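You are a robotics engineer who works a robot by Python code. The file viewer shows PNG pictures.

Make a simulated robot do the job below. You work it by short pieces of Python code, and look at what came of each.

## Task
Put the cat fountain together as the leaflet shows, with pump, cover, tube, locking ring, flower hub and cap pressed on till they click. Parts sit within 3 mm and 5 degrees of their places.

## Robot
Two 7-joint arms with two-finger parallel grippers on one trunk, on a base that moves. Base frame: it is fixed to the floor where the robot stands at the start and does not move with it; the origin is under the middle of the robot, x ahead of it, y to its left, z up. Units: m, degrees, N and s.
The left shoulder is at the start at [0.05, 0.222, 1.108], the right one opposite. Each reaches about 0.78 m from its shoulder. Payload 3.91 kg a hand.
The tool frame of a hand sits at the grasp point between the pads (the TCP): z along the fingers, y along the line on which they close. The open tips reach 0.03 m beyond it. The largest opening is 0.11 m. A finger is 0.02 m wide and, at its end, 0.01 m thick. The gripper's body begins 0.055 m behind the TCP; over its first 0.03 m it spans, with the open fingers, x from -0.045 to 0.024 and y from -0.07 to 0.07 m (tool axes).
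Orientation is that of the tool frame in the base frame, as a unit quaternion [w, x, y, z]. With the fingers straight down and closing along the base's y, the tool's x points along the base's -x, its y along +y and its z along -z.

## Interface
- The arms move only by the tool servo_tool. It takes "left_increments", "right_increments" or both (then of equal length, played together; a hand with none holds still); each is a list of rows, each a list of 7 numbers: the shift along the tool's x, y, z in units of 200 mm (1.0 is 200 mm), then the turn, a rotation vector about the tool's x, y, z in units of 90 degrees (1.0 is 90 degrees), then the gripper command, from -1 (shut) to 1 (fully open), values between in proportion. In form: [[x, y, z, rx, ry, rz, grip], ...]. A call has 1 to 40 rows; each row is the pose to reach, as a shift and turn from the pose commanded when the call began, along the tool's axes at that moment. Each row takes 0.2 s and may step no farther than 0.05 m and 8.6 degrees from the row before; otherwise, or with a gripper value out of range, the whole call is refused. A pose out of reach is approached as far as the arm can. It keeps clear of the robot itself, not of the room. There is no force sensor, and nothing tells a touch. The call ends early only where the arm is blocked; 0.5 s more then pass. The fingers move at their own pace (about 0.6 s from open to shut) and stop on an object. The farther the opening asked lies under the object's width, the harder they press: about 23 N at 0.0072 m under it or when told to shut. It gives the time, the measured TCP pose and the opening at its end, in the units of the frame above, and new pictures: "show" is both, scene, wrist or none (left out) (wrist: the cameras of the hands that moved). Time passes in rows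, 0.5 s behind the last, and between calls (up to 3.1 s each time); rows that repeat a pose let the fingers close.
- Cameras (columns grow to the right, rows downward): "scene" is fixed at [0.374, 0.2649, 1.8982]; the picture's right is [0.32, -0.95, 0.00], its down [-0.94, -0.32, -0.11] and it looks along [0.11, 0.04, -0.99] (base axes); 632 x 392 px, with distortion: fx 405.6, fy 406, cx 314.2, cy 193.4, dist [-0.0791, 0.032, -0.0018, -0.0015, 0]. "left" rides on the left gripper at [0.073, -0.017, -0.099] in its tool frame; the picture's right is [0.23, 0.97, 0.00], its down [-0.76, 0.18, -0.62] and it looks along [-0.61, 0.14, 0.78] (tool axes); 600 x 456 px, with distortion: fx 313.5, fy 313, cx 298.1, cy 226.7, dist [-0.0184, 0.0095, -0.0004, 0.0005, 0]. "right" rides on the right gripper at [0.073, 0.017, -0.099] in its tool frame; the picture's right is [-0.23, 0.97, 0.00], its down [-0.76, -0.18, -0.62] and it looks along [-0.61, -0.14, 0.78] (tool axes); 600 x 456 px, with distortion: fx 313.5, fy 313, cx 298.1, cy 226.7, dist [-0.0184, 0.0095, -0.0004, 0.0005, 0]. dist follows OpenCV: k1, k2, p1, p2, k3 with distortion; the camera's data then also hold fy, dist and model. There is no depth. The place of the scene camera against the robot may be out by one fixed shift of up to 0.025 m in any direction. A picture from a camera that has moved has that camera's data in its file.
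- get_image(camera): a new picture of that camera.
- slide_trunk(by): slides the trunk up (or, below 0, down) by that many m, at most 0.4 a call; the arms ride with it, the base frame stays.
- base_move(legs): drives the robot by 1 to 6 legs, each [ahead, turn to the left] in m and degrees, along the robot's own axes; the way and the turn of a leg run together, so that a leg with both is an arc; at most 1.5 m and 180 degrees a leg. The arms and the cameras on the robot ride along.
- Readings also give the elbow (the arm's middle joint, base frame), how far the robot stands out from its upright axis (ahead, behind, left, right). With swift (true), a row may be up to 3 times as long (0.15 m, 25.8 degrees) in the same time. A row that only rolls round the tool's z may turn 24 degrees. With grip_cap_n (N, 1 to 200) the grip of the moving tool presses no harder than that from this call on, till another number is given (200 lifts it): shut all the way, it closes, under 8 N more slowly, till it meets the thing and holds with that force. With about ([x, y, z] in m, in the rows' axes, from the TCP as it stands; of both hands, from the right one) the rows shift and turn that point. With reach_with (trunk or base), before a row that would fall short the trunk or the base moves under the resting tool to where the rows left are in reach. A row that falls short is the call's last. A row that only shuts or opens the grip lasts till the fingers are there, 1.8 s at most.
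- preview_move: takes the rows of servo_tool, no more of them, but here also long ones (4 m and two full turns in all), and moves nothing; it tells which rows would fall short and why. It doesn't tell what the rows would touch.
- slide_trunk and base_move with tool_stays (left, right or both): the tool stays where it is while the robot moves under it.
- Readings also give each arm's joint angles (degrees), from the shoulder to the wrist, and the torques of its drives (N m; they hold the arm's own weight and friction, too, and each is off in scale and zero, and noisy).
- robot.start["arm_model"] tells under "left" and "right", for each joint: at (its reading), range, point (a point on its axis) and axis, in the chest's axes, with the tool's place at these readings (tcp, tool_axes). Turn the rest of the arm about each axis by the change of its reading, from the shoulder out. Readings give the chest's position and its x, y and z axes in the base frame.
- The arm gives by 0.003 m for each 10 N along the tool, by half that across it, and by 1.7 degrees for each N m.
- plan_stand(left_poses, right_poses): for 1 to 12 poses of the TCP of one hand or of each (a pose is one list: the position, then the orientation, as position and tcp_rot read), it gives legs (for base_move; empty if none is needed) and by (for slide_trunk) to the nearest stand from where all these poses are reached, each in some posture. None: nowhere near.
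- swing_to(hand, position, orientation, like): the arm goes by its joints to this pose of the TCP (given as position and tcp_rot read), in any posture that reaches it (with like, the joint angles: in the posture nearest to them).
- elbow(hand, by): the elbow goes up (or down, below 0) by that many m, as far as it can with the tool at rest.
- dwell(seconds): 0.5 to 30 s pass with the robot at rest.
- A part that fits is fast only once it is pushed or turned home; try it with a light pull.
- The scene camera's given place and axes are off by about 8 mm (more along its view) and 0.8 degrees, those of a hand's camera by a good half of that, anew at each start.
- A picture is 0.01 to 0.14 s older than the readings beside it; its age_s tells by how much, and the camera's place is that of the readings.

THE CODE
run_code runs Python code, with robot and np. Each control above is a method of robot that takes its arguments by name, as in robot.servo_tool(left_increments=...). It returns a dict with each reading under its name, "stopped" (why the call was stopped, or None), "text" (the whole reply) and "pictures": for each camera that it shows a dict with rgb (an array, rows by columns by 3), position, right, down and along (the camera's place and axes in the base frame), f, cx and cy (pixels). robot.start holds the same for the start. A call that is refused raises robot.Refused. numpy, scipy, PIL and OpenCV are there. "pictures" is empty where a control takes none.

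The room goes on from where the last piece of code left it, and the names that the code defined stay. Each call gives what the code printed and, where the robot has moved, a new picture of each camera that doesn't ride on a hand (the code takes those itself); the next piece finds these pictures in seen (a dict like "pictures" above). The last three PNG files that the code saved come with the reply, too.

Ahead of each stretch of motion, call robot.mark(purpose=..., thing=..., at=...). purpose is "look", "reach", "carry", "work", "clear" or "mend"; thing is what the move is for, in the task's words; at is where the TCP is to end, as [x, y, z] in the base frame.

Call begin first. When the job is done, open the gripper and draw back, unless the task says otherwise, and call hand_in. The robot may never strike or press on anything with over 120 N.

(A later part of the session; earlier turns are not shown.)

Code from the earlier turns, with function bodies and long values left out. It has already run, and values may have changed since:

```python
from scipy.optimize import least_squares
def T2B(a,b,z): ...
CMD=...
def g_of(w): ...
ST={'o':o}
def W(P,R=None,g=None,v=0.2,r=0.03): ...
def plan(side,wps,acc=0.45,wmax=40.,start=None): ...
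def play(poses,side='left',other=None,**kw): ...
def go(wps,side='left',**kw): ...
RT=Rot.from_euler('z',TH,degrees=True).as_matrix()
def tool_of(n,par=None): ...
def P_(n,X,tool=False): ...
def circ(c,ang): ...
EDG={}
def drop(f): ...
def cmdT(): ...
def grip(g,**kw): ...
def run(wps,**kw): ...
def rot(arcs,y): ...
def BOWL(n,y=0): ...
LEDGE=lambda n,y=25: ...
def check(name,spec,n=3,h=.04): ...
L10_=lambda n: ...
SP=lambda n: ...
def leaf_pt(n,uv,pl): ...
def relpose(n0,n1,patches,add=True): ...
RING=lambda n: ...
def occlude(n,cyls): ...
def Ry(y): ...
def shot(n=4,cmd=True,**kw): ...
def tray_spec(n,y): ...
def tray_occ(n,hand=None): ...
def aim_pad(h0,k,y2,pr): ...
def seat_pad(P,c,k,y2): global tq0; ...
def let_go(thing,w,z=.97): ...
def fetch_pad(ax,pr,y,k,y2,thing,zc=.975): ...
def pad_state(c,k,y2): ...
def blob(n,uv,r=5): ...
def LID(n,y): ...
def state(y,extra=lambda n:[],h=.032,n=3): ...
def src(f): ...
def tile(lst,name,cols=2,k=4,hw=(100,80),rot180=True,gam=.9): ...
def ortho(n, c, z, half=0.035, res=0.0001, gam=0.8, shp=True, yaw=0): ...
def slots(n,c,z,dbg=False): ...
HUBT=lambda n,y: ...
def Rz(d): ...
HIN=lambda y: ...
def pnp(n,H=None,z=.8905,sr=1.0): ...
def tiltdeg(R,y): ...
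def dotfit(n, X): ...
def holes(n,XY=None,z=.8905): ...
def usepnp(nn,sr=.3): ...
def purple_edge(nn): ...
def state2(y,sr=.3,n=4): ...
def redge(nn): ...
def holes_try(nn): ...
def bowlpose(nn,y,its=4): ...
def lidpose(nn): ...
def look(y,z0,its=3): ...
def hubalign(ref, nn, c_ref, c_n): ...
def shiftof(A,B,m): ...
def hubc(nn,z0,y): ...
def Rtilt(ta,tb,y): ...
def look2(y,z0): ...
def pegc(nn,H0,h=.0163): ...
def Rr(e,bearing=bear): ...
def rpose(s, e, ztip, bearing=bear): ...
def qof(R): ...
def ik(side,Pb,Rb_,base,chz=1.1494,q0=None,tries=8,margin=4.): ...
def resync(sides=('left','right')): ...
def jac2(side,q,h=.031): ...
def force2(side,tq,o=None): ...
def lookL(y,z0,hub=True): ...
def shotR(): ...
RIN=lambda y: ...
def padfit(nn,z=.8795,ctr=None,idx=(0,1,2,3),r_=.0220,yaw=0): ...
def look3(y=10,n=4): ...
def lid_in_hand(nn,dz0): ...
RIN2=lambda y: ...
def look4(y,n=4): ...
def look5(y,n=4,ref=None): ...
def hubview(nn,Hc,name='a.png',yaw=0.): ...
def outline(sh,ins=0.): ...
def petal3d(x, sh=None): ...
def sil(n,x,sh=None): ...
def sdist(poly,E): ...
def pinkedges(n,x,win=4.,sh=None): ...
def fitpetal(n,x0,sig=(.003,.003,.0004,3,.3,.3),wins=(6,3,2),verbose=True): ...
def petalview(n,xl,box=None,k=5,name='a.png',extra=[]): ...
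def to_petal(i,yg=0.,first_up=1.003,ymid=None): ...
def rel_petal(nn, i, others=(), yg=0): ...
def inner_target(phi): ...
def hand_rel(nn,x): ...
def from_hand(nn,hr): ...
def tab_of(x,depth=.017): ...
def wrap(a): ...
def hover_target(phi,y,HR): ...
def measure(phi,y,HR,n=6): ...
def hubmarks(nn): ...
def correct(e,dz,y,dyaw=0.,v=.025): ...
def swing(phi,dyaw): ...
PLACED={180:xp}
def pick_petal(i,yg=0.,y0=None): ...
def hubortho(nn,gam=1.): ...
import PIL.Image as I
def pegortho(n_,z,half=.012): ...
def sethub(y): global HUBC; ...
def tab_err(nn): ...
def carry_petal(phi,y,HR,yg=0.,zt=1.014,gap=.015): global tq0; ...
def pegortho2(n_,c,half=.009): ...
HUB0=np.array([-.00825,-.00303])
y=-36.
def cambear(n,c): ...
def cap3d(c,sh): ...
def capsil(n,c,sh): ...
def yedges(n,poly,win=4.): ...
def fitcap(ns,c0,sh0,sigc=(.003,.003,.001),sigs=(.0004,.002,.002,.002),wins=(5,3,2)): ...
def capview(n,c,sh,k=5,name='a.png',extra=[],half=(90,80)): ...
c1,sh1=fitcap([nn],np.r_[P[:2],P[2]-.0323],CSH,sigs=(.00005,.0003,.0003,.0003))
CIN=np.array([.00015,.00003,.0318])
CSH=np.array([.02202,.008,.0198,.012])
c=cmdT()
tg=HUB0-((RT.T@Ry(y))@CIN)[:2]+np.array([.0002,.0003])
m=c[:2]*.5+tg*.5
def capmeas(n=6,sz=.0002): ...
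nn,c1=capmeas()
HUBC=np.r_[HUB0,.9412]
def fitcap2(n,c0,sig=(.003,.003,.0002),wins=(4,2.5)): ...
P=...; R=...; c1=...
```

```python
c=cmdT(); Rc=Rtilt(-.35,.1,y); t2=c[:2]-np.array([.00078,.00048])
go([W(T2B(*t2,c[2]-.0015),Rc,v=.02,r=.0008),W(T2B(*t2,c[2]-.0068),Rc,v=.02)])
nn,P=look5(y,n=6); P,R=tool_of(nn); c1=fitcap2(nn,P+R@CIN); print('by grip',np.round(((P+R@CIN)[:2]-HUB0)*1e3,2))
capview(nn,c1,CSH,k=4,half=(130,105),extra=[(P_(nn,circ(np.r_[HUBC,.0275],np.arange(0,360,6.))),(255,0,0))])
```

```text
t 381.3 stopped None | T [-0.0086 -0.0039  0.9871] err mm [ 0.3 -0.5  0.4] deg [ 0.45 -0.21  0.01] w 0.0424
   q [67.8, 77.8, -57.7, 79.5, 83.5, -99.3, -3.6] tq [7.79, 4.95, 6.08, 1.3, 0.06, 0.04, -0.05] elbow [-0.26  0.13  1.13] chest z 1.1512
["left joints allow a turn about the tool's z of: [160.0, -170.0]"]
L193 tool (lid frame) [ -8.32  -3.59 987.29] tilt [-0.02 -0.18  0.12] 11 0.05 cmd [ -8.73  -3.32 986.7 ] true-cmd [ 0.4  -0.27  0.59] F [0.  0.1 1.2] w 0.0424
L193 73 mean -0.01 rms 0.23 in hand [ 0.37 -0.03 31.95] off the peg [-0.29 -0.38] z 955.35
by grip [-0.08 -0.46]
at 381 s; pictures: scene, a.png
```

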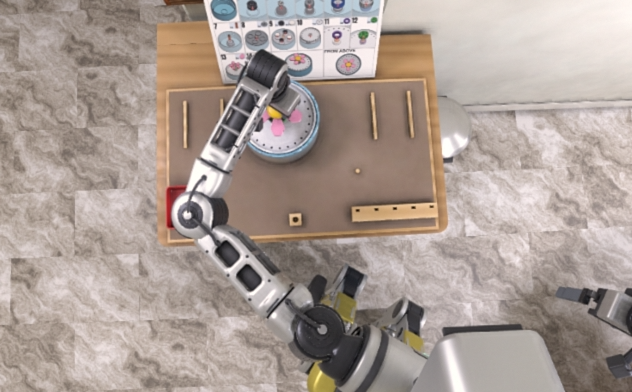

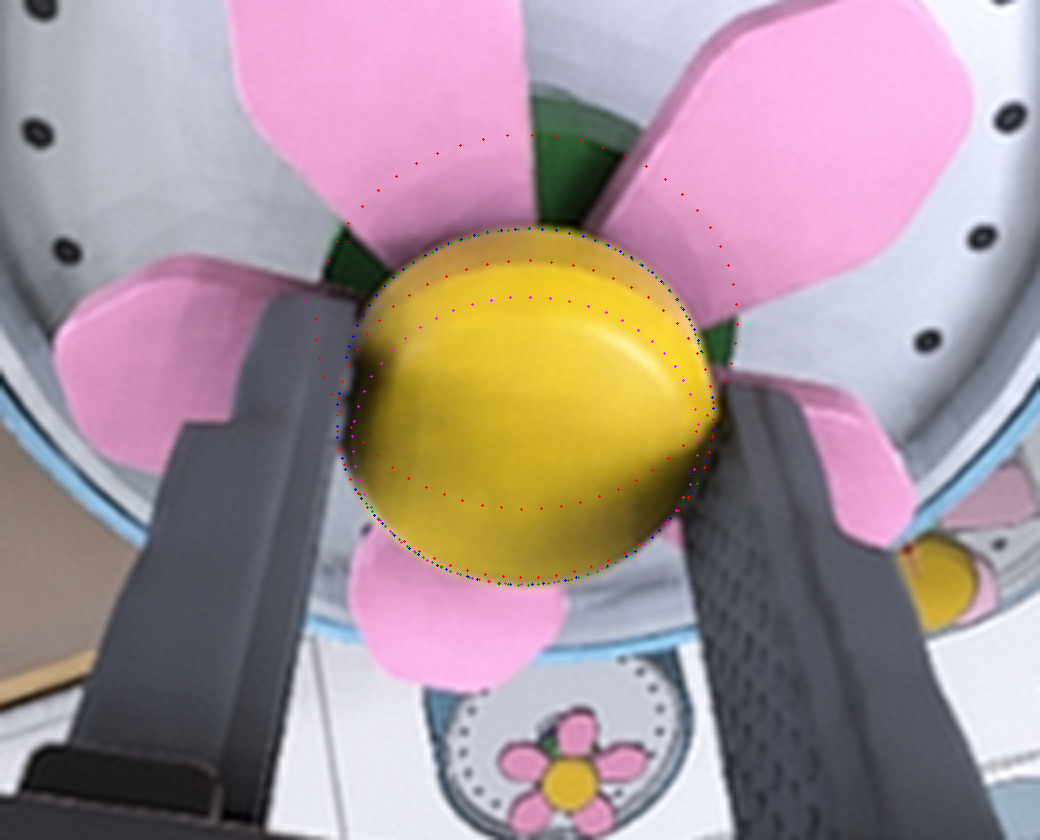

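```python
c=cmdT(); t2=c[:2]+np.array([.00015,.00033])
go([W(T2B(*t2,c[2]-.001),Rc,v=.012,r=.0006),W(T2B(*t2,c[2]-.0052),Rc,v=.012)])
nn,P=look5(y,n=6); P,R=tool_of(nn); c1=fitcap2(nn,P+R@CIN); print('by grip',np.round(((P+R@CIN)[:2]-HUB0)*1e3,2))
capview(nn,c1,CSH,k=4,half=(130,105),extra=[(P_(nn,circ(np.r_[HUBC,.0275],np.arange(0,360,6.))),(255,0,0))])
def petals(nn,ks=(180,108,252,36,324)):
    out={}
    for k in ks:
        try: out[k]=fitpetal(nn,PLACED[k],sig=(.0004,.0004,.0004,2,5,1.5),wins=(5,3,2))
        except Exception as ex: print(k,ex)
    return out
o_=petals(nn,(180,108))
```

```text
t 382.1 stopped None | T [-0.008  -0.0039  0.9837] err mm [ 0.9 -0.6  2.2] deg [ 0.45 -0.21  0.01] w 0.0424
   q [67.1, 77.9, -57.9, 79.5, 83.6, -98.4, -3.8] tq [7.71, 5.66, 5.97, 1.04, -0.04, -0.04, -0.04] elbow [-0.26  0.13  1.13] chest z 1.1512
["left joints allow a turn about the tool's z of: [160.0, -170.0]"]
L194 tool (lid frame) [ -8.06  -3.05 982.26] tilt [-0.06 -0.24  0.08] 11 0.05 cmd [ -8.58  -2.99 981.5 ] true-cmd [ 0.52 -0.05  0.76] F [ 0.1 -0.6  1.2] w 0.0424
L194 72 mean -0.01 rms 0.32 in hand [ 0.13  0.06 32.18] off the peg [0.25 0.08] z 950.08
by grip [0.22 0.06]
L194 petal [-23.82  -3.17 949.35] [180.33   4.37  -0.7 ] 95 mean 0.02 rms 0.25
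L194 petal [-12.91  12.21 949.23] [106.72   5.66  -0.47] 93 mean -0.01 rms 0.12
at 382 s; pictures: scene, a.png
```

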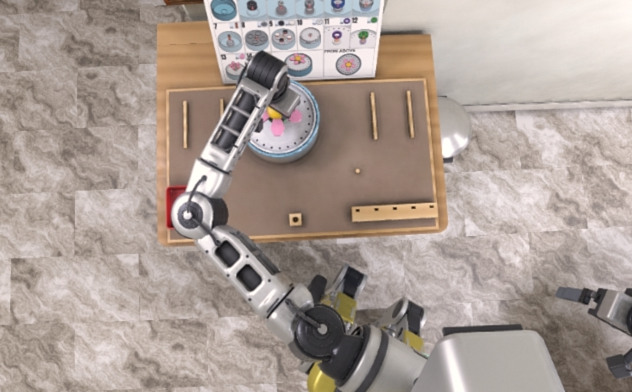

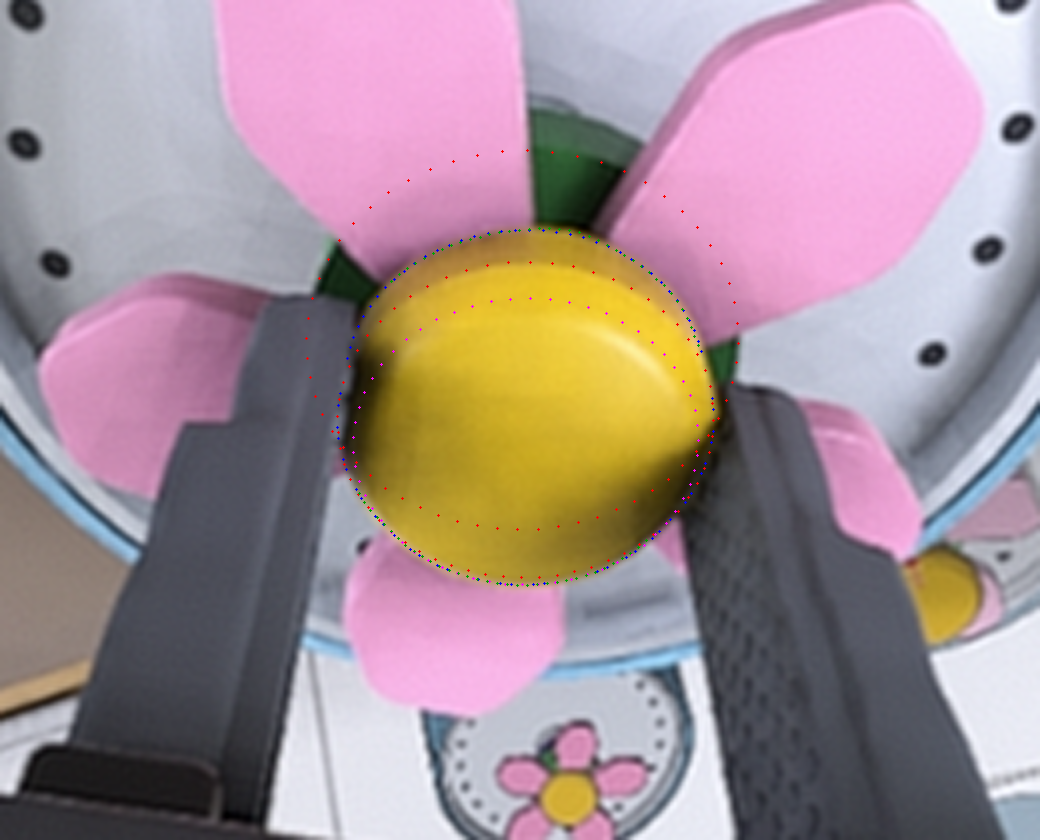

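```python
c=cmdT()
robot.mark(purpose='work',thing='cap',at=list(map(float,T2B(c[0],c[1],.994))))
grip(g_of(.050))
nA,P=look5(y,n=6); P,R=tool_of(nA); cA=fitcap2(nA,c1,sig=(.0003,.0003,.001))
o_=petals(nA,(180,108))
capview(nA,cA,CSH,k=4,half=(130,105))
```

```text
t 382.7 stopped None | T [-0.008  -0.0037  0.9837] err mm [ 0.8 -0.5  2.2] deg [ 0.45 -0.21  0.01] w 0.0505
   q [67.1, 77.9, -57.9, 79.5, 83.6, -98.4, -3.8] tq [8.0, 4.92, 6.38, 0.89, 0.0, -0.02, -0.05] elbow [-0.26  0.13  1.13] chest z 1.1512
["left joints allow a turn about the tool's z of: [160.0, -170.0]"]
L195 tool (lid frame) [ -8.04  -2.86 982.24] tilt [-0.07 -0.19  0.09] 11 0.05 cmd [ -8.58  -2.99 981.5 ] true-cmd [0.54 0.14 0.74] F [ 0.  -0.3  0.5] w 0.0505
L195 97 mean -0.14 rms 0.7 in hand [-0.46  0.11 32.58] off the peg [ 0.76 -0.05] z 949.67
L195 petal [-23.69  -3.35 949.58] [180.19   4.64  -0.69] 103 mean 0.02 rms 0.2
L195 petal [-12.76  12.06 949.31] [106.52   5.87  -0.72] 95 mean -0.01 rms 0.12
at 383 s; pictures: scene, a.png
```

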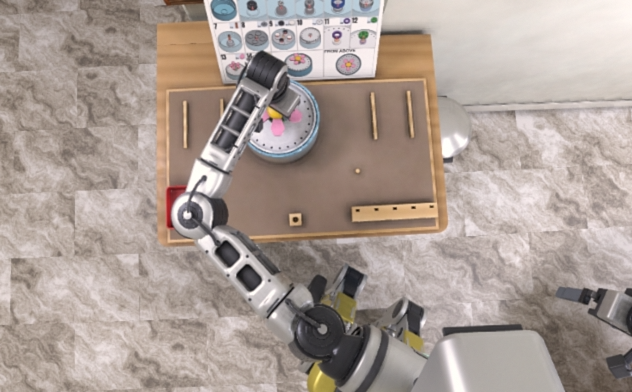

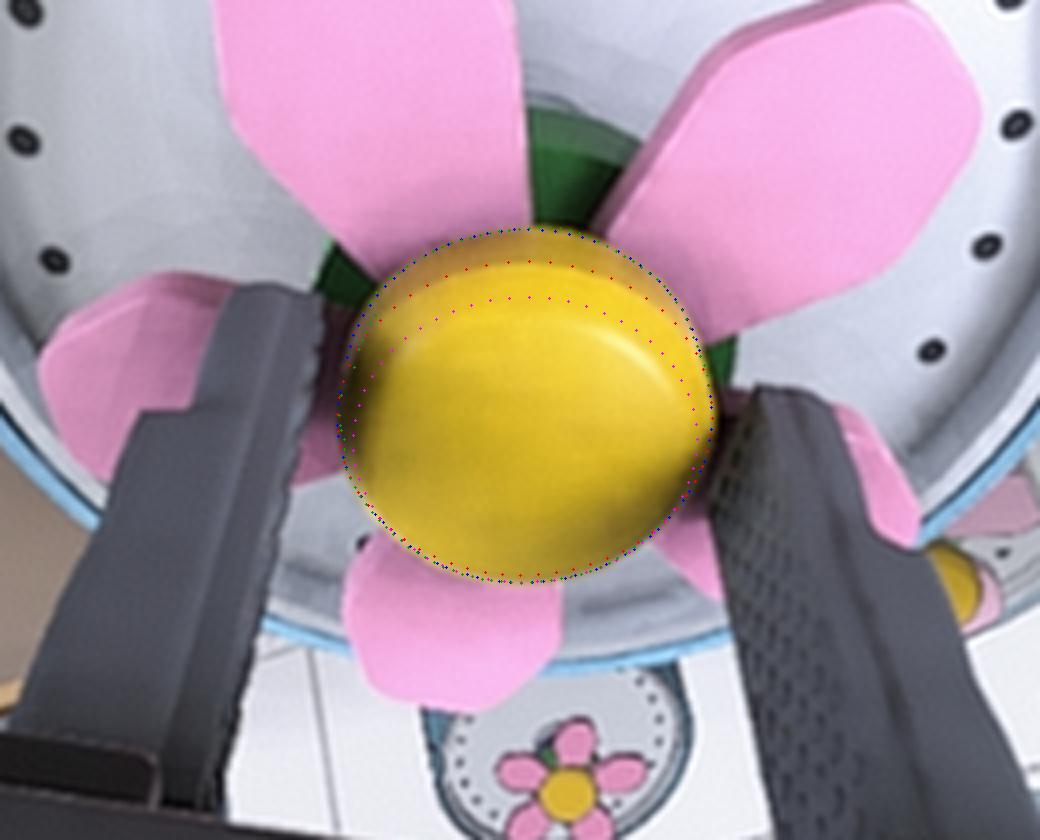

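```python
c=cmdT(); Rp=Rtilt(-.3,.3,y); t2=c[:2]+np.array([-.0001,-.0001])
ps=plan('left',[W(T2B(*t2,.9995),Rp,v=.07)]); P_l,R_l,g_l=ps[-1]
ps+= [(P_l,R_l,g_l),(P_l,R_l,g_of(.006))]
play(ps)
tq0=np.array(ST['o']['left_joint torques'])
nn,P=look5(y,n=6)
capview(nn,np.r_[HUB0,.9503],CSH,k=4,half=(130,105))
go([W(T2B(*t2,.9925),Rp,v=.015)])
nn,P=look5(y,n=6); o_=petals(nn,(180,108))
capview(nn,np.r_[HUB0,.9503],CSH,k=4,half=(130,105),name='b.png')
```

```text
t 384.2 stopped None | T [-0.0094 -0.0039  0.9995] err mm [-0.4 -1.1  0. ] deg [0.19 0.09 0.01] w 0.0064
   q [69.3, 77.3, -56.7, 78.9, 83.2, -102.1, -3.9] tq [8.13, 4.14, 6.28, 0.91, 0.0, 0.01, -0.1] elbow [-0.26  0.13  1.13] chest z 1.1512
["left joints allow a turn about the tool's z of: [160.0, -170.0]"]
L196 tool (lid frame) [  -8.97   -3.25 1000.34] tilt [-0.02  0.22  0.1 ] 12 0.07 cmd [ -8.68  -3.09 999.5 ] true-cmd [-0.29 -0.16  0.84] F [0. 0. 0.] w 0.0064
t 384.9 stopped None | T [-0.0089 -0.0035  0.9966] err mm [-0.1 -0.5  4.1] deg [ 0.16 -0.14  0.01] w 0.0065
   q [68.8, 77.4, -56.7, 78.9, 83.3, -101.4, -3.9] tq [4.98, 4.46, 4.27, 0.97, 0.07, 0.11, -0.06] elbow [-0.26  0.13  1.13] chest z 1.1524
["left joints allow a turn about the tool's z of: [160.0, -170.0]"]
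L197 tool (lid frame) [ -8.83  -3.6  997.83] tilt [-0.11  0.07  0.13] 12 0.07 cmd [ -8.68  -3.09 992.5 ] true-cmd [-0.16 -0.51  5.33] F [-0.1  0.4  7.4] w 0.0065
L197 petal [-23.63  -3.58 949.34] [180.08   3.95  -0.84] 93 mean 0.01 rms 0.26
L197 petal [-12.8   11.89 949.28] [106.72   5.95  -0.6 ] 87 mean -0.03 rms 0.28
at 385 s; pictures: scene, a.png, b.png
```

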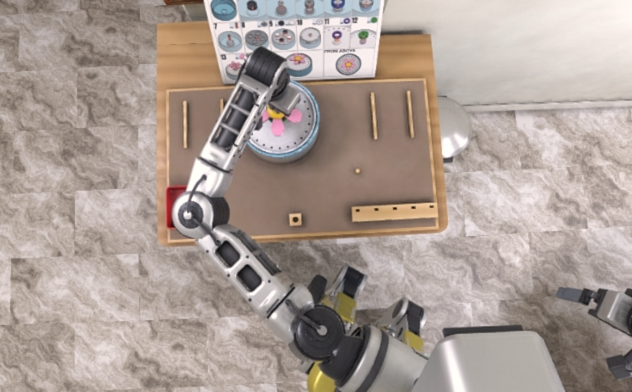

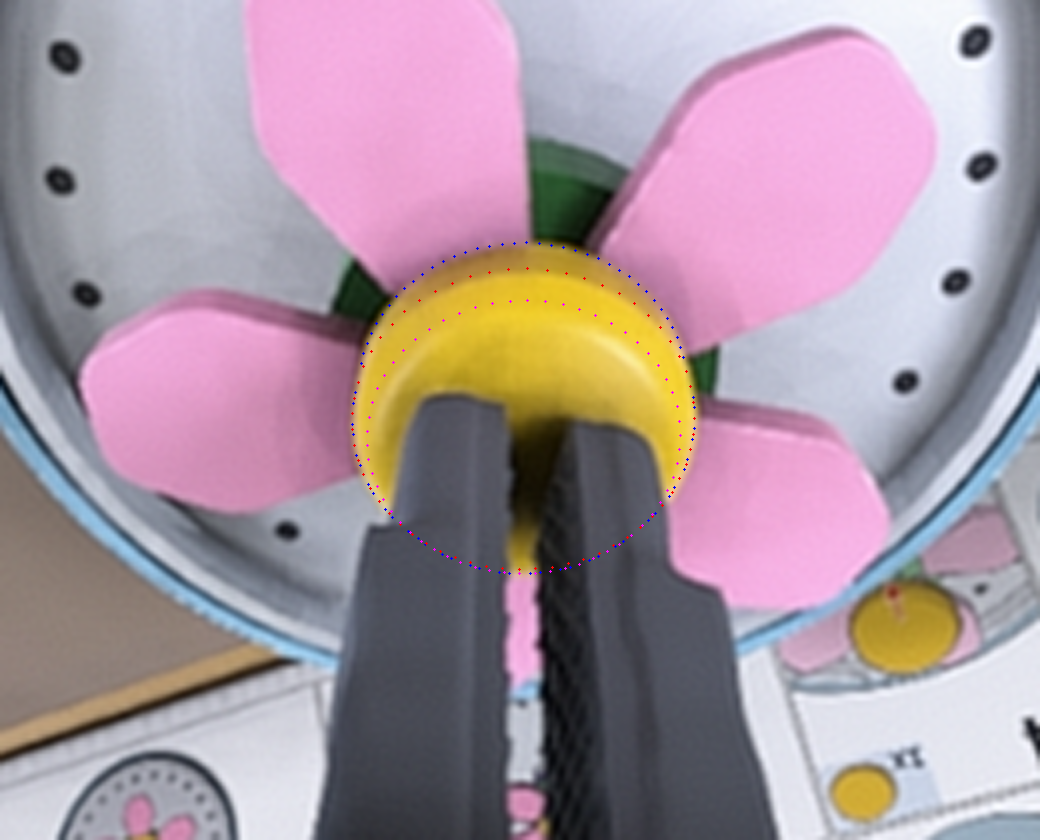

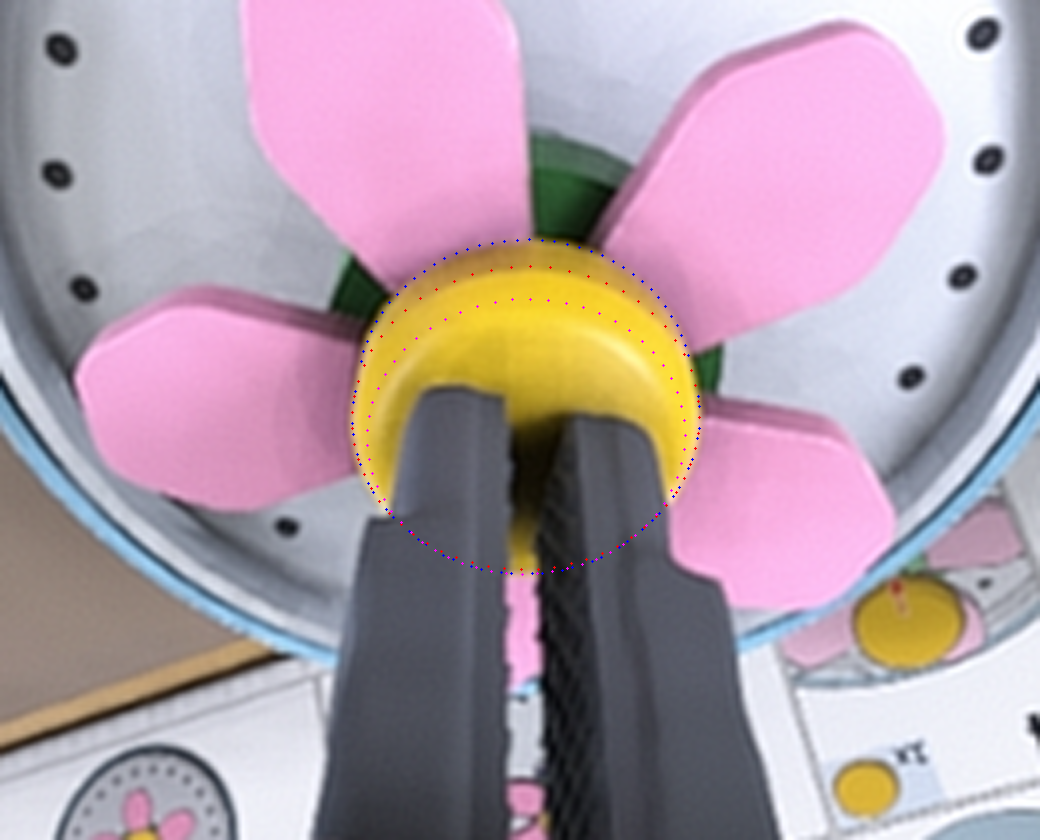

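```python
go([W(T2B(t2[0]+.0002,t2[1]+.0003,.9878),Rp,v=.012)])
nn,P=look5(y,n=6); o_=petals(nn,(180,108))
capview(nn,np.r_[HUB0,.9503],CSH,k=4,half=(130,105),name='b.png')
```

```text
t 385.7 stopped None | T [-0.0086 -0.0038  0.996 ] err mm [ 0.3 -1.   8.2] deg [ 0.25 -0.38  0.01] w 0.0065
   q [68.4, 77.6, -56.7, 79.0, 83.3, -100.8, -3.9] tq [2.32, 3.7, 1.85, 0.01, 0.03, -0.03, -0.15] elbow [-0.26  0.13  1.13] chest z 1.1523
["left joints allow a turn about the tool's z of: [160.0, -170.0]"]
L198 tool (lid frame) [ -8.93  -3.16 996.77] tilt [-0.24 -0.24  0.12] 12 0.05 cmd [ -8.48  -2.79 987.8 ] true-cmd [-0.46 -0.36  8.97] F [ 0.2 -0.3 15.1] w 0.0065
L198 petal [-23.6   -3.06 949.21] [180.28   3.7   -0.88] 93 mean 0.01 rms 0.22
L198 petal [-12.82  12.15 949.04] [106.64   4.54   0.17] 89 mean -0.07 rms 0.37
at 386 s; pictures: scene, b.png
```

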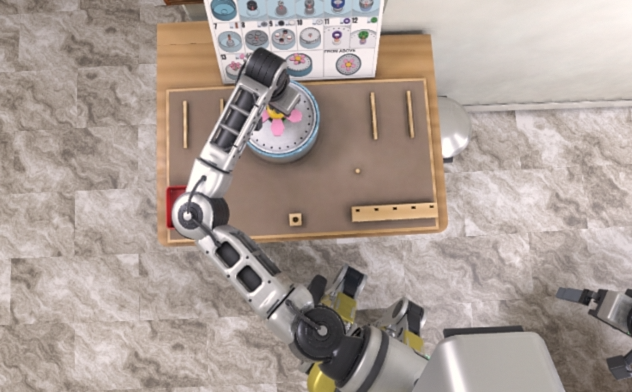

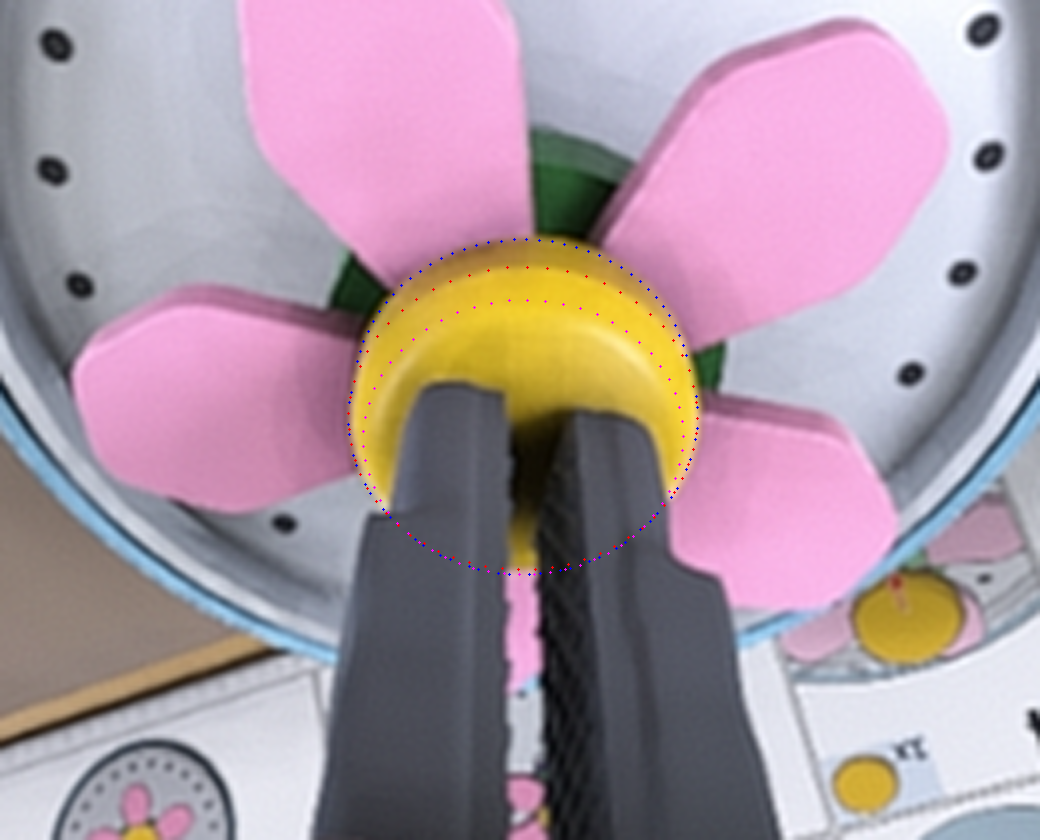

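```python
def orthog(n,c,z,half,res=.0001): 
    return ortho(n,c,z,half=half,res=res,gam=1.)
A=[orthog(n_,HUB0,.9475,.068,.00015) for n_ in ('L196','L197','L198')]
def rg(a,b):
    ga=a[...,1].astype(np.float32); gb=b[...,1].astype(np.float32); return np.clip(128+(gb-ga)*2.5,0,255).astype(np.uint8)
I.fromarray(np.hstack([rg(A[0],A[1]),rg(A[0],A[2])])).save('a.png')
I.fromarray(A[2]).save('b.png')
for n_ in ('L196','L197','L198'):
    x_=fitcap2(n_,np.r_[HUB0,.950],sig=(.0001,.0001,.002))
    for k in (180,108,252,36):
        fitpetal(n_,PLACED[k],sig=(.0008,.0008,.0006,2,5,1.5),wins=(5,3,2))
```

```text
L196 59 mean -0.04 rms 0.39 in hand [-0.78  0.86 49.76] off the peg [ 0.22 -0.  ] z 950.57
L196 petal [-23.7   -3.4  949.62] [180.11   5.05  -0.72] 89 mean 0.01 rms 0.22
L196 petal [-12.65  12.18 948.99] [106.97   6.02  -1.19] 87 mean -0.06 rms 0.39
L196 petal [-12.73 -19.   948.95] [-107.73    5.17    0.13] 60 mean -0.02 rms 0.2
L196 petal [  5.09   4.91 949.6 ] [37.59  3.25  2.61] 35 mean -0.01 rms 0.16
L197 60 mean -0.05 rms 0.39 in hand [-0.38  0.86 47.34] off the peg [ 0.17 -0.18] z 950.49
L197 petal [-23.67  -3.6  949.48] [180.08   4.34  -1.01] 92 mean 0.0 rms 0.25
L197 petal [-12.77  11.9  949.19] [106.76   5.94  -0.73] 87 mean -0.03 rms 0.28
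L197 petal [-12.92 -19.15 948.91] [-107.25    5.31   -0.13] 60 mean -0.02 rms 0.17
L197 petal [  5.23   5.29 949.58] [36.71  3.97  2.04] 37 mean -0.02 rms 0.24
L198 59 mean -0.02 rms 0.4 in hand [-0.44  0.78 47.36] off the peg [0.33 0.04] z 949.41
L198 petal [-23.64  -3.03 949.32] [180.34   4.    -0.78] 92 mean 0.01 rms 0.22
L198 petal [-12.73  12.18 948.69] [106.69   4.45  -0.52] 88 mean -0.06 rms 0.38
L198 petal [-12.93 -18.22 949.12] [-107.66    3.45    0.27] 59 mean -0.01 rms 0.17
L198 petal [  4.6    5.64 949.54] [36.45  2.2   2.3 ] 34 mean -0.01 rms 0.27
at 386 s; pictures: a.png, b.png
```

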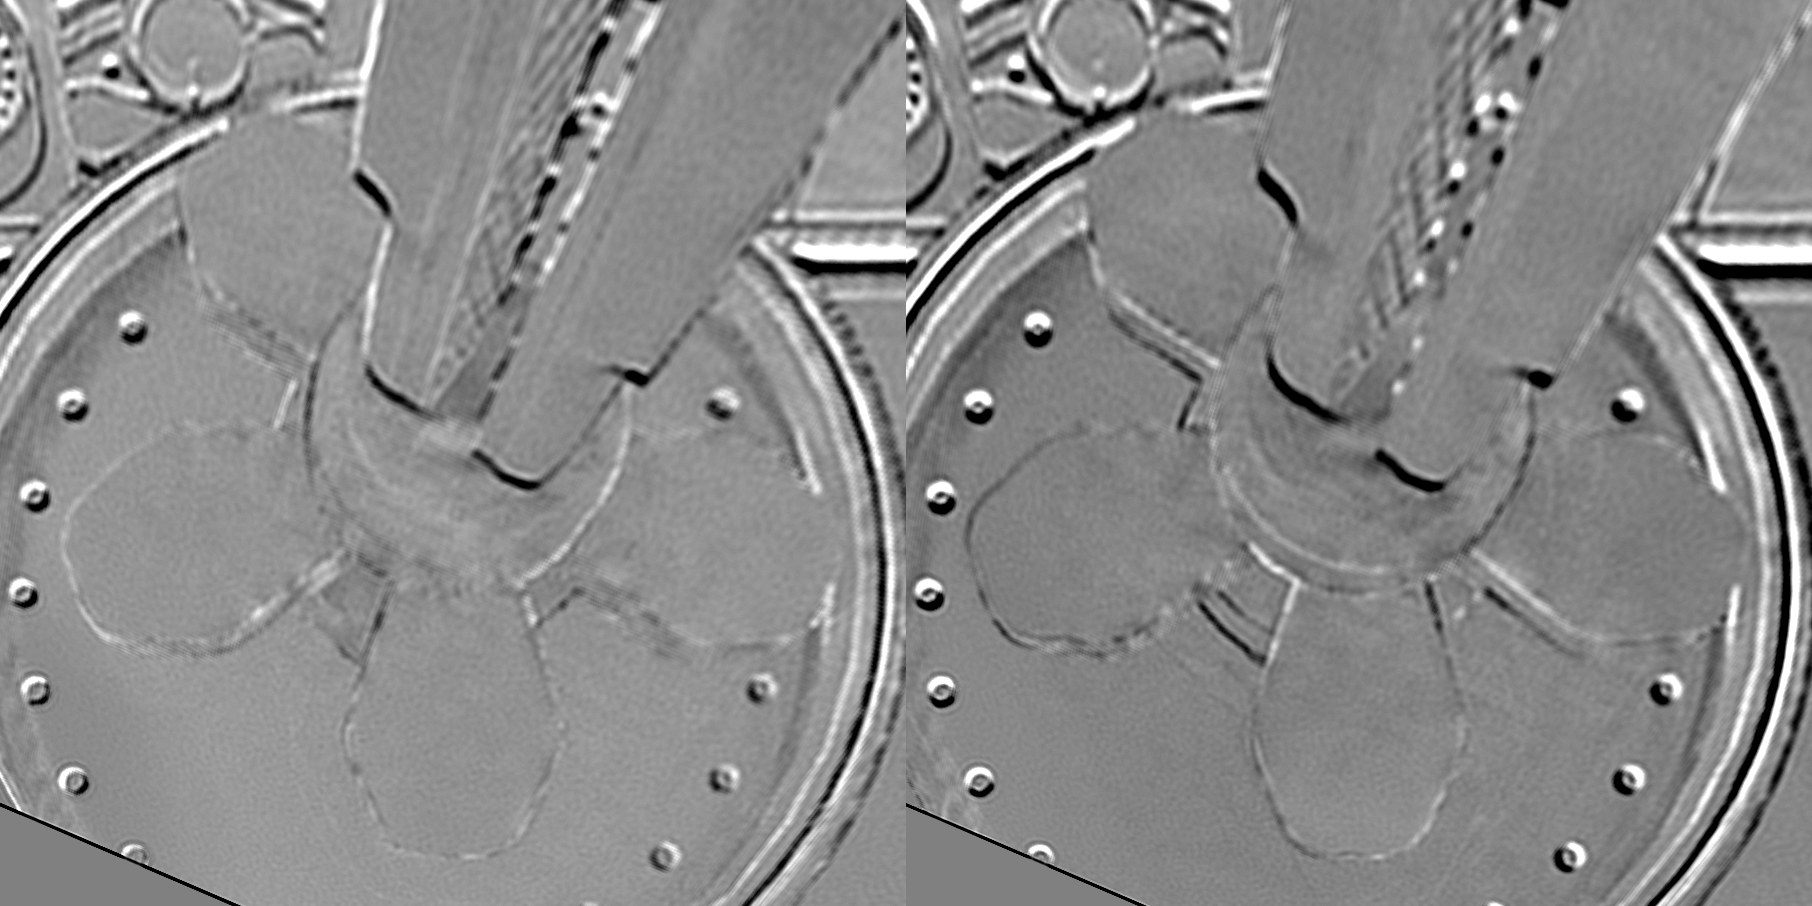

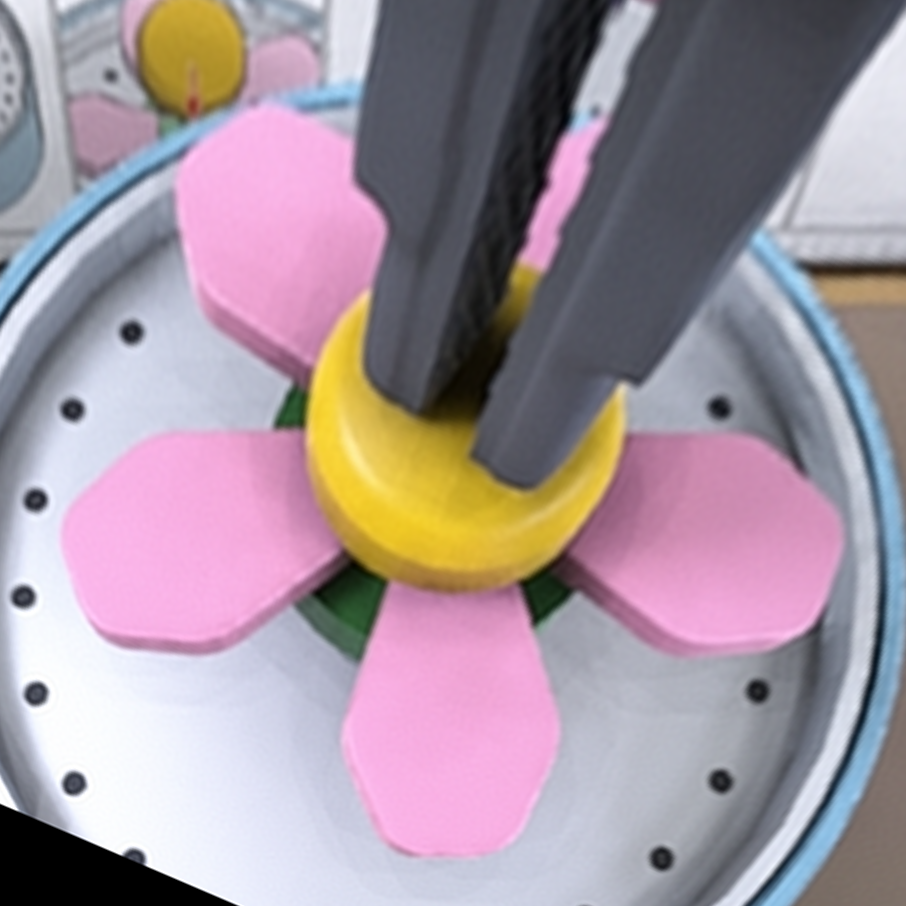

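```python
c=cmdT()
go([W(T2B(c[0]+.0001,c[1]+.0001,.9848),Rtilt(-.2,.45,y),v=.012)])
nn,P=look5(y,n=6)
x_=fitcap2(nn,np.r_[HUB0,.950],sig=(.0001,.0001,.002))
for k in (180,108,252,36): fitpetal(nn,PLACED[k],sig=(.0008,.0008,.0006,2,5,1.5),wins=(5,3,2))
capview(nn,x_,CSH,k=4,half=(130,105),name='b.png')
```

```text
t 386.4 stopped None | T [-0.0086 -0.0039  0.9959] err mm [ 0.2 -1.2 11.1] deg [ 0.29 -0.8   0.01] w 0.0065
   q [68.2, 77.6, -56.6, 79.1, 83.3, -100.5, -3.9] tq [0.5, 2.75, 0.2, 0.06, 0.13, -0.02, -0.11] elbow [-0.26  0.13  1.13] chest z 1.1526
["left joints allow a turn about the tool's z of: [160.0, -170.0]"]
L199 tool (lid frame) [ -9.02  -3.25 996.62] tilt [-0.28 -0.48  0.19] 12 0.05 cmd [ -8.38  -2.69 984.8 ] true-cmd [-0.65 -0.56 11.82] F [ 0.3  0.3 20.5] w 0.0065
L199 59 mean -0.05 rms 0.42 in hand [-0.25  0.71 46.99] off the peg [ 0.23 -0.02] z 949.64
L199 petal [-23.63  -3.1  949.38] [180.25   3.25  -0.91] 96 mean 0.01 rms 0.2
L199 petal [-12.7   12.04 948.61] [106.72   4.55  -0.88] 89 mean -0.06 rms 0.38
L199 petal [-12.91 -18.21 949.19] [-107.65    3.47    0.17] 59 mean -0.0 rms 0.19
L199 petal [  4.63   5.62 949.53] [36.44  2.32  2.29] 34 mean -0.0 rms 0.29
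at 386 s; pictures: scene, b.png
```

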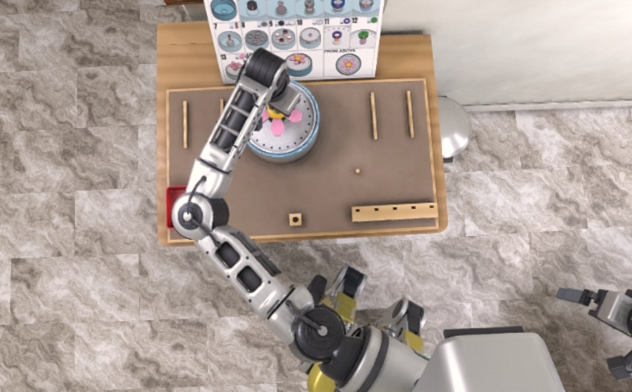

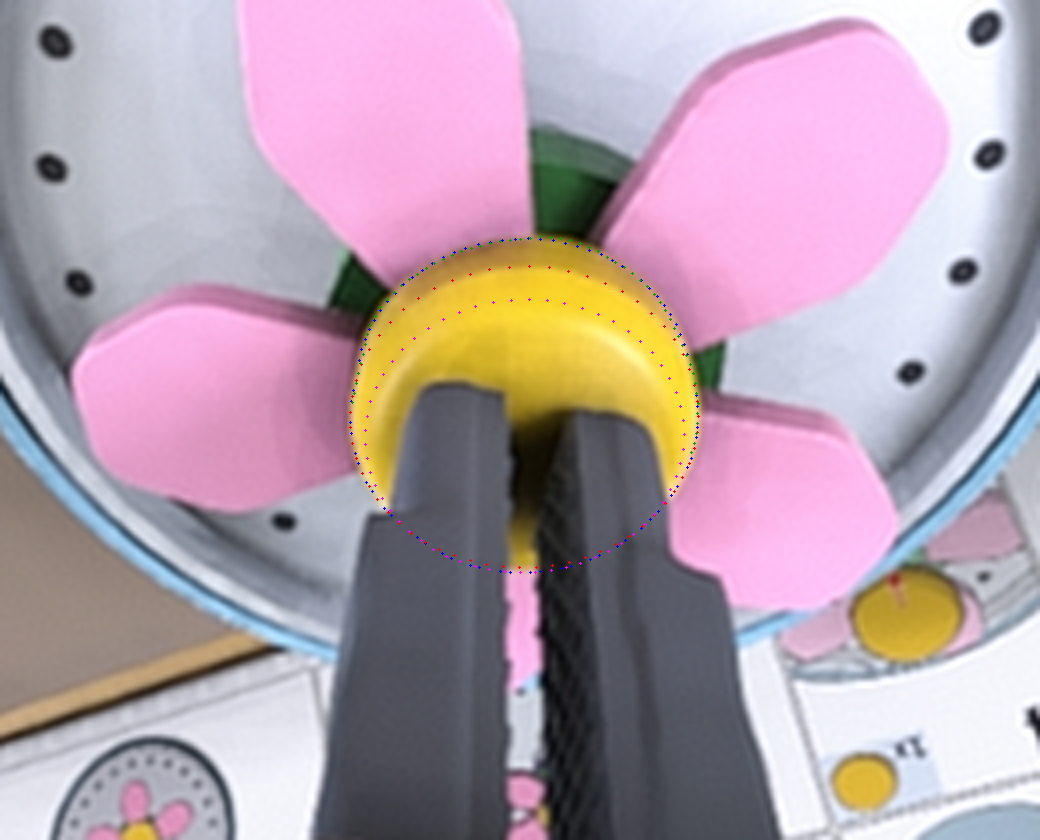

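```python
c=cmdT(); t3=np.array([-.0086,-.0030]); Rq=Rtilt(-.3,.2,y)
robot.mark(purpose='work',thing='cap',at=list(map(float,T2B(*t3,.9815))))
ps=plan('left',[W(T2B(*t3,.9990),Rq,v=.016)]); P_l,R_l,g_l=ps[-1]
ps+=[(P_l,R_l,g_l),(P_l,R_l,g_of(.052))]
play(ps)
nU,P=look5(y,n=6)
xU=fitcap2(nU,np.r_[HUB0,.950],sig=(.0001,.0001,.002))
for k in (180,108,252,36,324): fitpetal(nU,PLACED[k],sig=(.0008,.0008,.0006,2,5,1.5),wins=(5,3,2))
capview(nU,xU,CSH,k=4,half=(130,105),name='b.png')
```

```text
t 388.0 stopped None | T [-0.0085 -0.0036  0.9984] err mm [ 0.3 -0.5 -0.6] deg [ 0.24 -0.06 -0.1 ] w 0.052
   q [68.8, 77.4, -56.3, 79.0, 83.2, -101.9, -3.9] tq [8.54, 4.62, 6.27, 1.0, -0.01, -0.07, -0.12] elbow [-0.26  0.13  1.13] chest z 1.152
["left joints allow a turn about the tool's z of: [160.0, -170.0]"]
L200 tool (lid frame) [ -8.93  -3.1  999.95] tilt [-0.15 -0.01  0.11] 12 0.07 cmd [ -8.6  -3.  999. ] true-cmd [-0.33 -0.1   0.95] F [ 0.3 -0.3 -0.9] w 0.052
L200 105 mean -0.11 rms 0.36 in hand [-1.19  0.54 51.49] off the peg [ 0.62 -0.47] z 948.46
L200 petal [-23.48  -3.41 949.39] [180.14   3.    -1.1 ] 91 mean 0.01 rms 0.19
L200 petal [-12.76  11.73 948.99] [106.58   4.17  -0.63] 86 mean -0.02 rms 0.14
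L200 petal [-12.97 -18.67 948.86] [-107.01    3.85   -0.78] 39 mean -0.01 rms 0.2
L200 petal [  4.99   6.32 949.01] [34.98  1.1   0.2 ] 30 mean -0.05 rms 0.28
L200 petal [  4.71 -12.33 949.64] [-36.85   2.9    0.54] 47 mean -0.0 rms 0.27
at 388 s; pictures: scene, b.png
```

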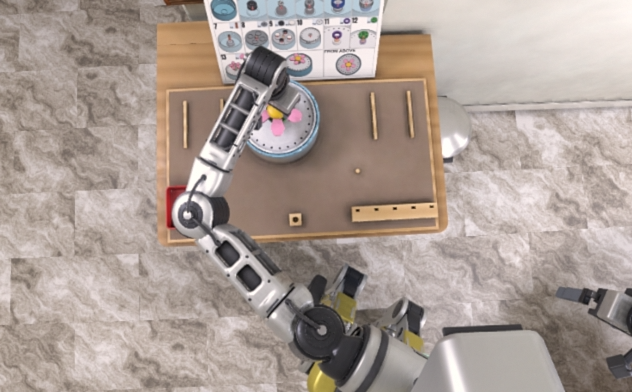

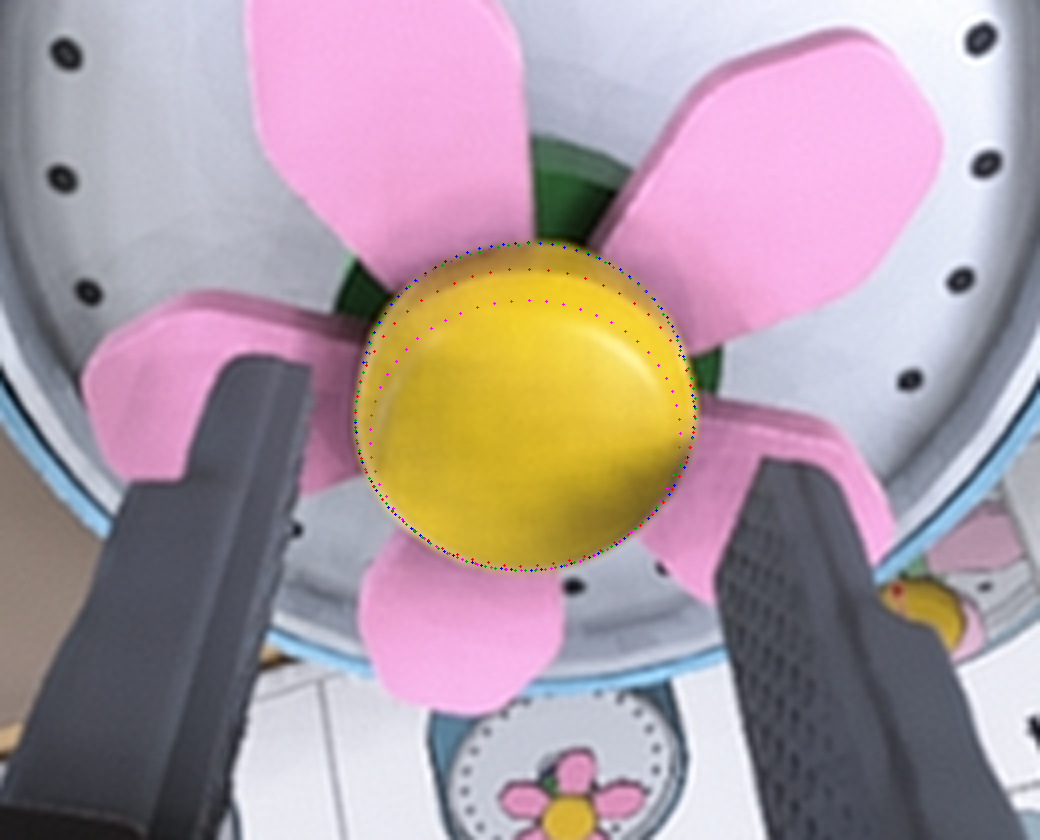

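```python
go([W(T2B(*t3,.9820),Rq,v=.05)])
tq0=np.array(ST['o']['left_joint torques'])
nB,P=look5(y,n=6); P,R=tool_of(nB)
xB=fitcap2(nB,np.r_[HUB0,.9494],sig=(.002,.002,.0002))
capview(nB,xB,CSH,k=4,half=(130,105),name='b.png')
```

```text
t 388.9 stopped None | T [-0.0083 -0.0031  0.9824] err mm [0.3 0.  0.4] deg [ 0.14  0.07 -0.11] w 0.052
   q [66.4, 77.7, -57.0, 79.3, 83.6, -98.9, -3.8] tq [7.87, 5.64, 6.32, 1.3, 0.01, 0.05, -0.04] elbow [-0.26  0.14  1.13] chest z 1.152
["left joints allow a turn about the tool's z of: [160.0, -170.0]"]
L201 tool (lid frame) [ -8.78  -3.13 982.3 ] tilt [-0.14  0.15  0.1 ] 11 0.05 cmd [ -8.6  -3.  982. ] true-cmd [-0.18 -0.13  0.3 ] F [0. 0. 0.] w 0.052
L201 103 mean -0.13 rms 0.62 in hand [-1.39  0.79 33.78] off the peg [ 0.98 -0.36] z 948.52
at 389 s; pictures: scene, b.png
```

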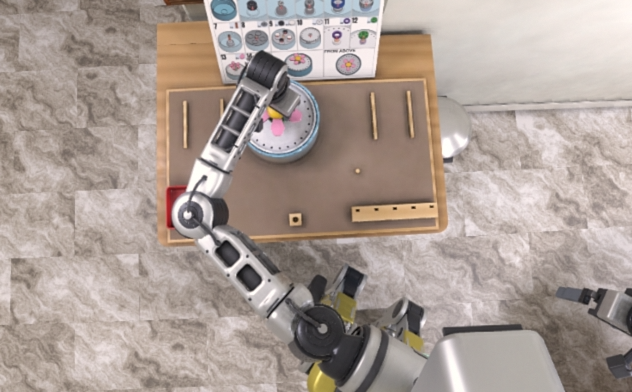

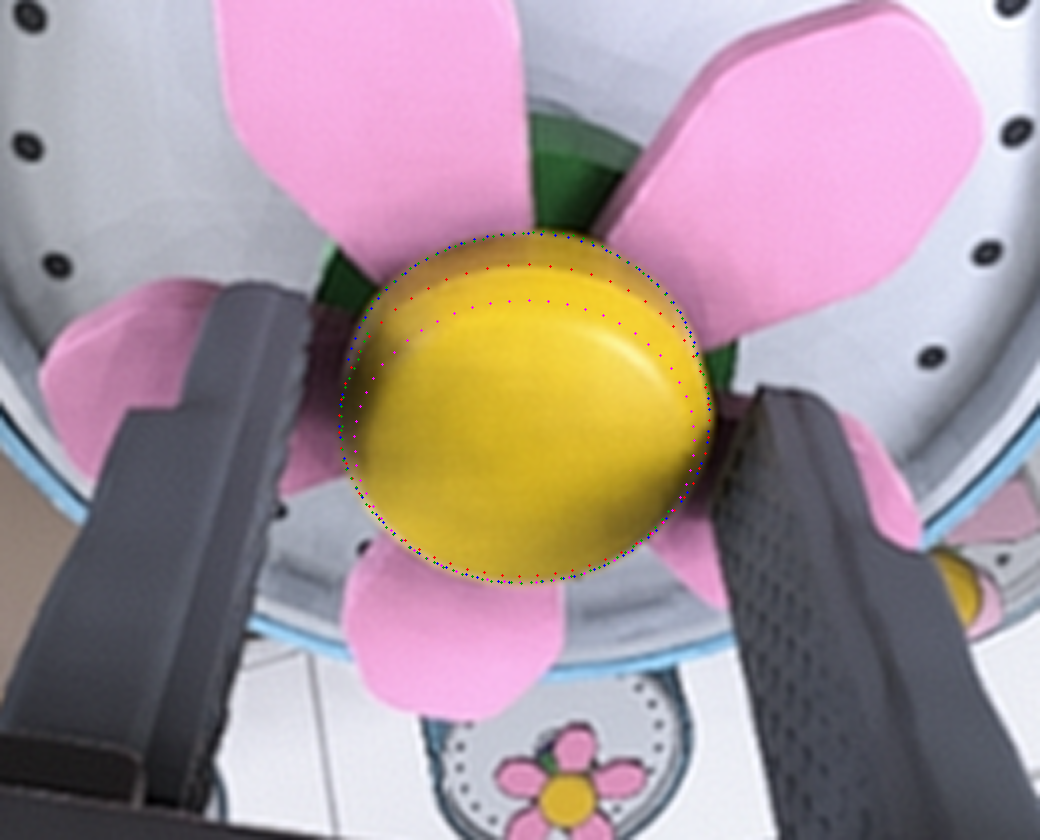

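```python
c=cmdT(); go([W(T2B(c[0]+.00042,c[1]+.00042,c[2]),Rq,v=.01)])
nB,P=look5(y,n=6); P,R=tool_of(nB)
xB=fitcap2(nB,np.r_[HUB0,.9494],sig=(.002,.002,.00003))
xx=fitcap2('L195',np.r_[HUB0,.9503],sig=(.002,.002,.00003)); xx=fitcap2('L194',np.r_[HUB0,.9503],sig=(.002,.002,.00003))
```

```text
t 389.2 stopped None | T [-0.0083 -0.0031  0.9827] err mm [ 0.1 -0.5  0.7] deg [ 0.24 -0.06 -0.1 ] w 0.052
   q [66.4, 77.8, -56.9, 79.4, 83.6, -98.9, -3.8] tq [8.46, 5.66, 6.34, 1.17, 0.0, 0.02, -0.06] elbow [-0.26  0.14  1.13] chest z 1.152
["left joints allow a turn about the tool's z of: [160.0, -170.0]"]
L202 tool (lid frame) [ -8.79  -3.12 982.54] tilt [-0.16  0.09  0.1 ] 11 0.06 cmd [ -8.18  -2.58 982.  ] true-cmd [-0.61 -0.54  0.54] F [ 0.1 -0.1 -0.8] w 0.052
L202 103 mean -0.4 rms 0.6 in hand [-0.85  0.69 33.17] off the peg [ 0.5  -0.12] z 949.37
L195 97 mean -0.33 rms 0.66 in hand [-0.11  0.04 31.97] off the peg [0.44 0.1 ] z 950.28
L194 72 mean -0.08 rms 0.32 in hand [ 0.26  0.04 31.97] off the peg [0.14 0.14] z 950.29
at 389 s; pictures: scene
```

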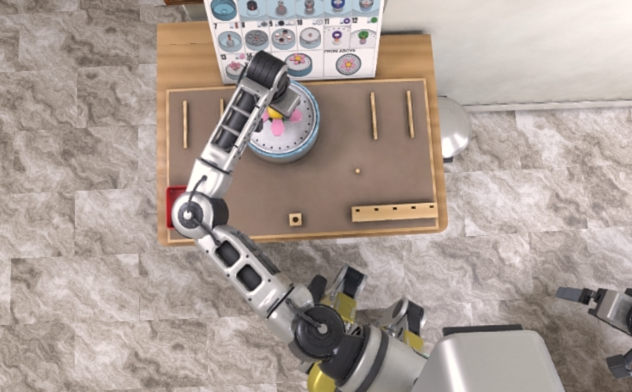

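```python
c=cmdT(); Pn=T2B(c[0]+.0003,c[1]+.0003,c[2])
play([(Pn,Rq,CMD['left'][2]),(Pn,Rq,-1.)],grip_cap_n=4)
nG,PG=look5(y,n=8); xG=fitcap2(nG,np.r_[HUB0,.9494],sig=(.002,.002,.00003)); tqG=np.array(ST['o']['left_joint torques'])
capview(nG,xG,CSH,k=4,half=(130,105),name='b.png')
```

```text
t 390.5 stopped None | T [-0.0081 -0.0022  0.983 ] err mm [-0.2 -0.   1. ] deg [ 0.14  0.07 -0.11] w 0.0432
   q [66.5, 77.7, -56.9, 79.1, 83.5, -99.0, -4.0] tq [8.02, 5.61, 6.25, 1.36, -0.09, 0.01, -0.05] elbow [-0.26  0.13  1.13] chest z 1.152
["left joints allow a turn about the tool's z of: [160.0, -170.0]"]
L203 tool (lid frame) [ -8.02  -2.58 982.96] tilt [-0.16  0.14  0.09] 11 0.05 cmd [ -7.88  -2.28 982.  ] true-cmd [-0.14 -0.3   0.96] F [-0.1 -0.4 -0.1] w 0.0432
L203 73 mean -0.29 rms 0.33 in hand [-0.68 -0.01 33.59] off the peg [ 0.69 -0.05] z 949.37
at 391 s; pictures: scene, b.png
```

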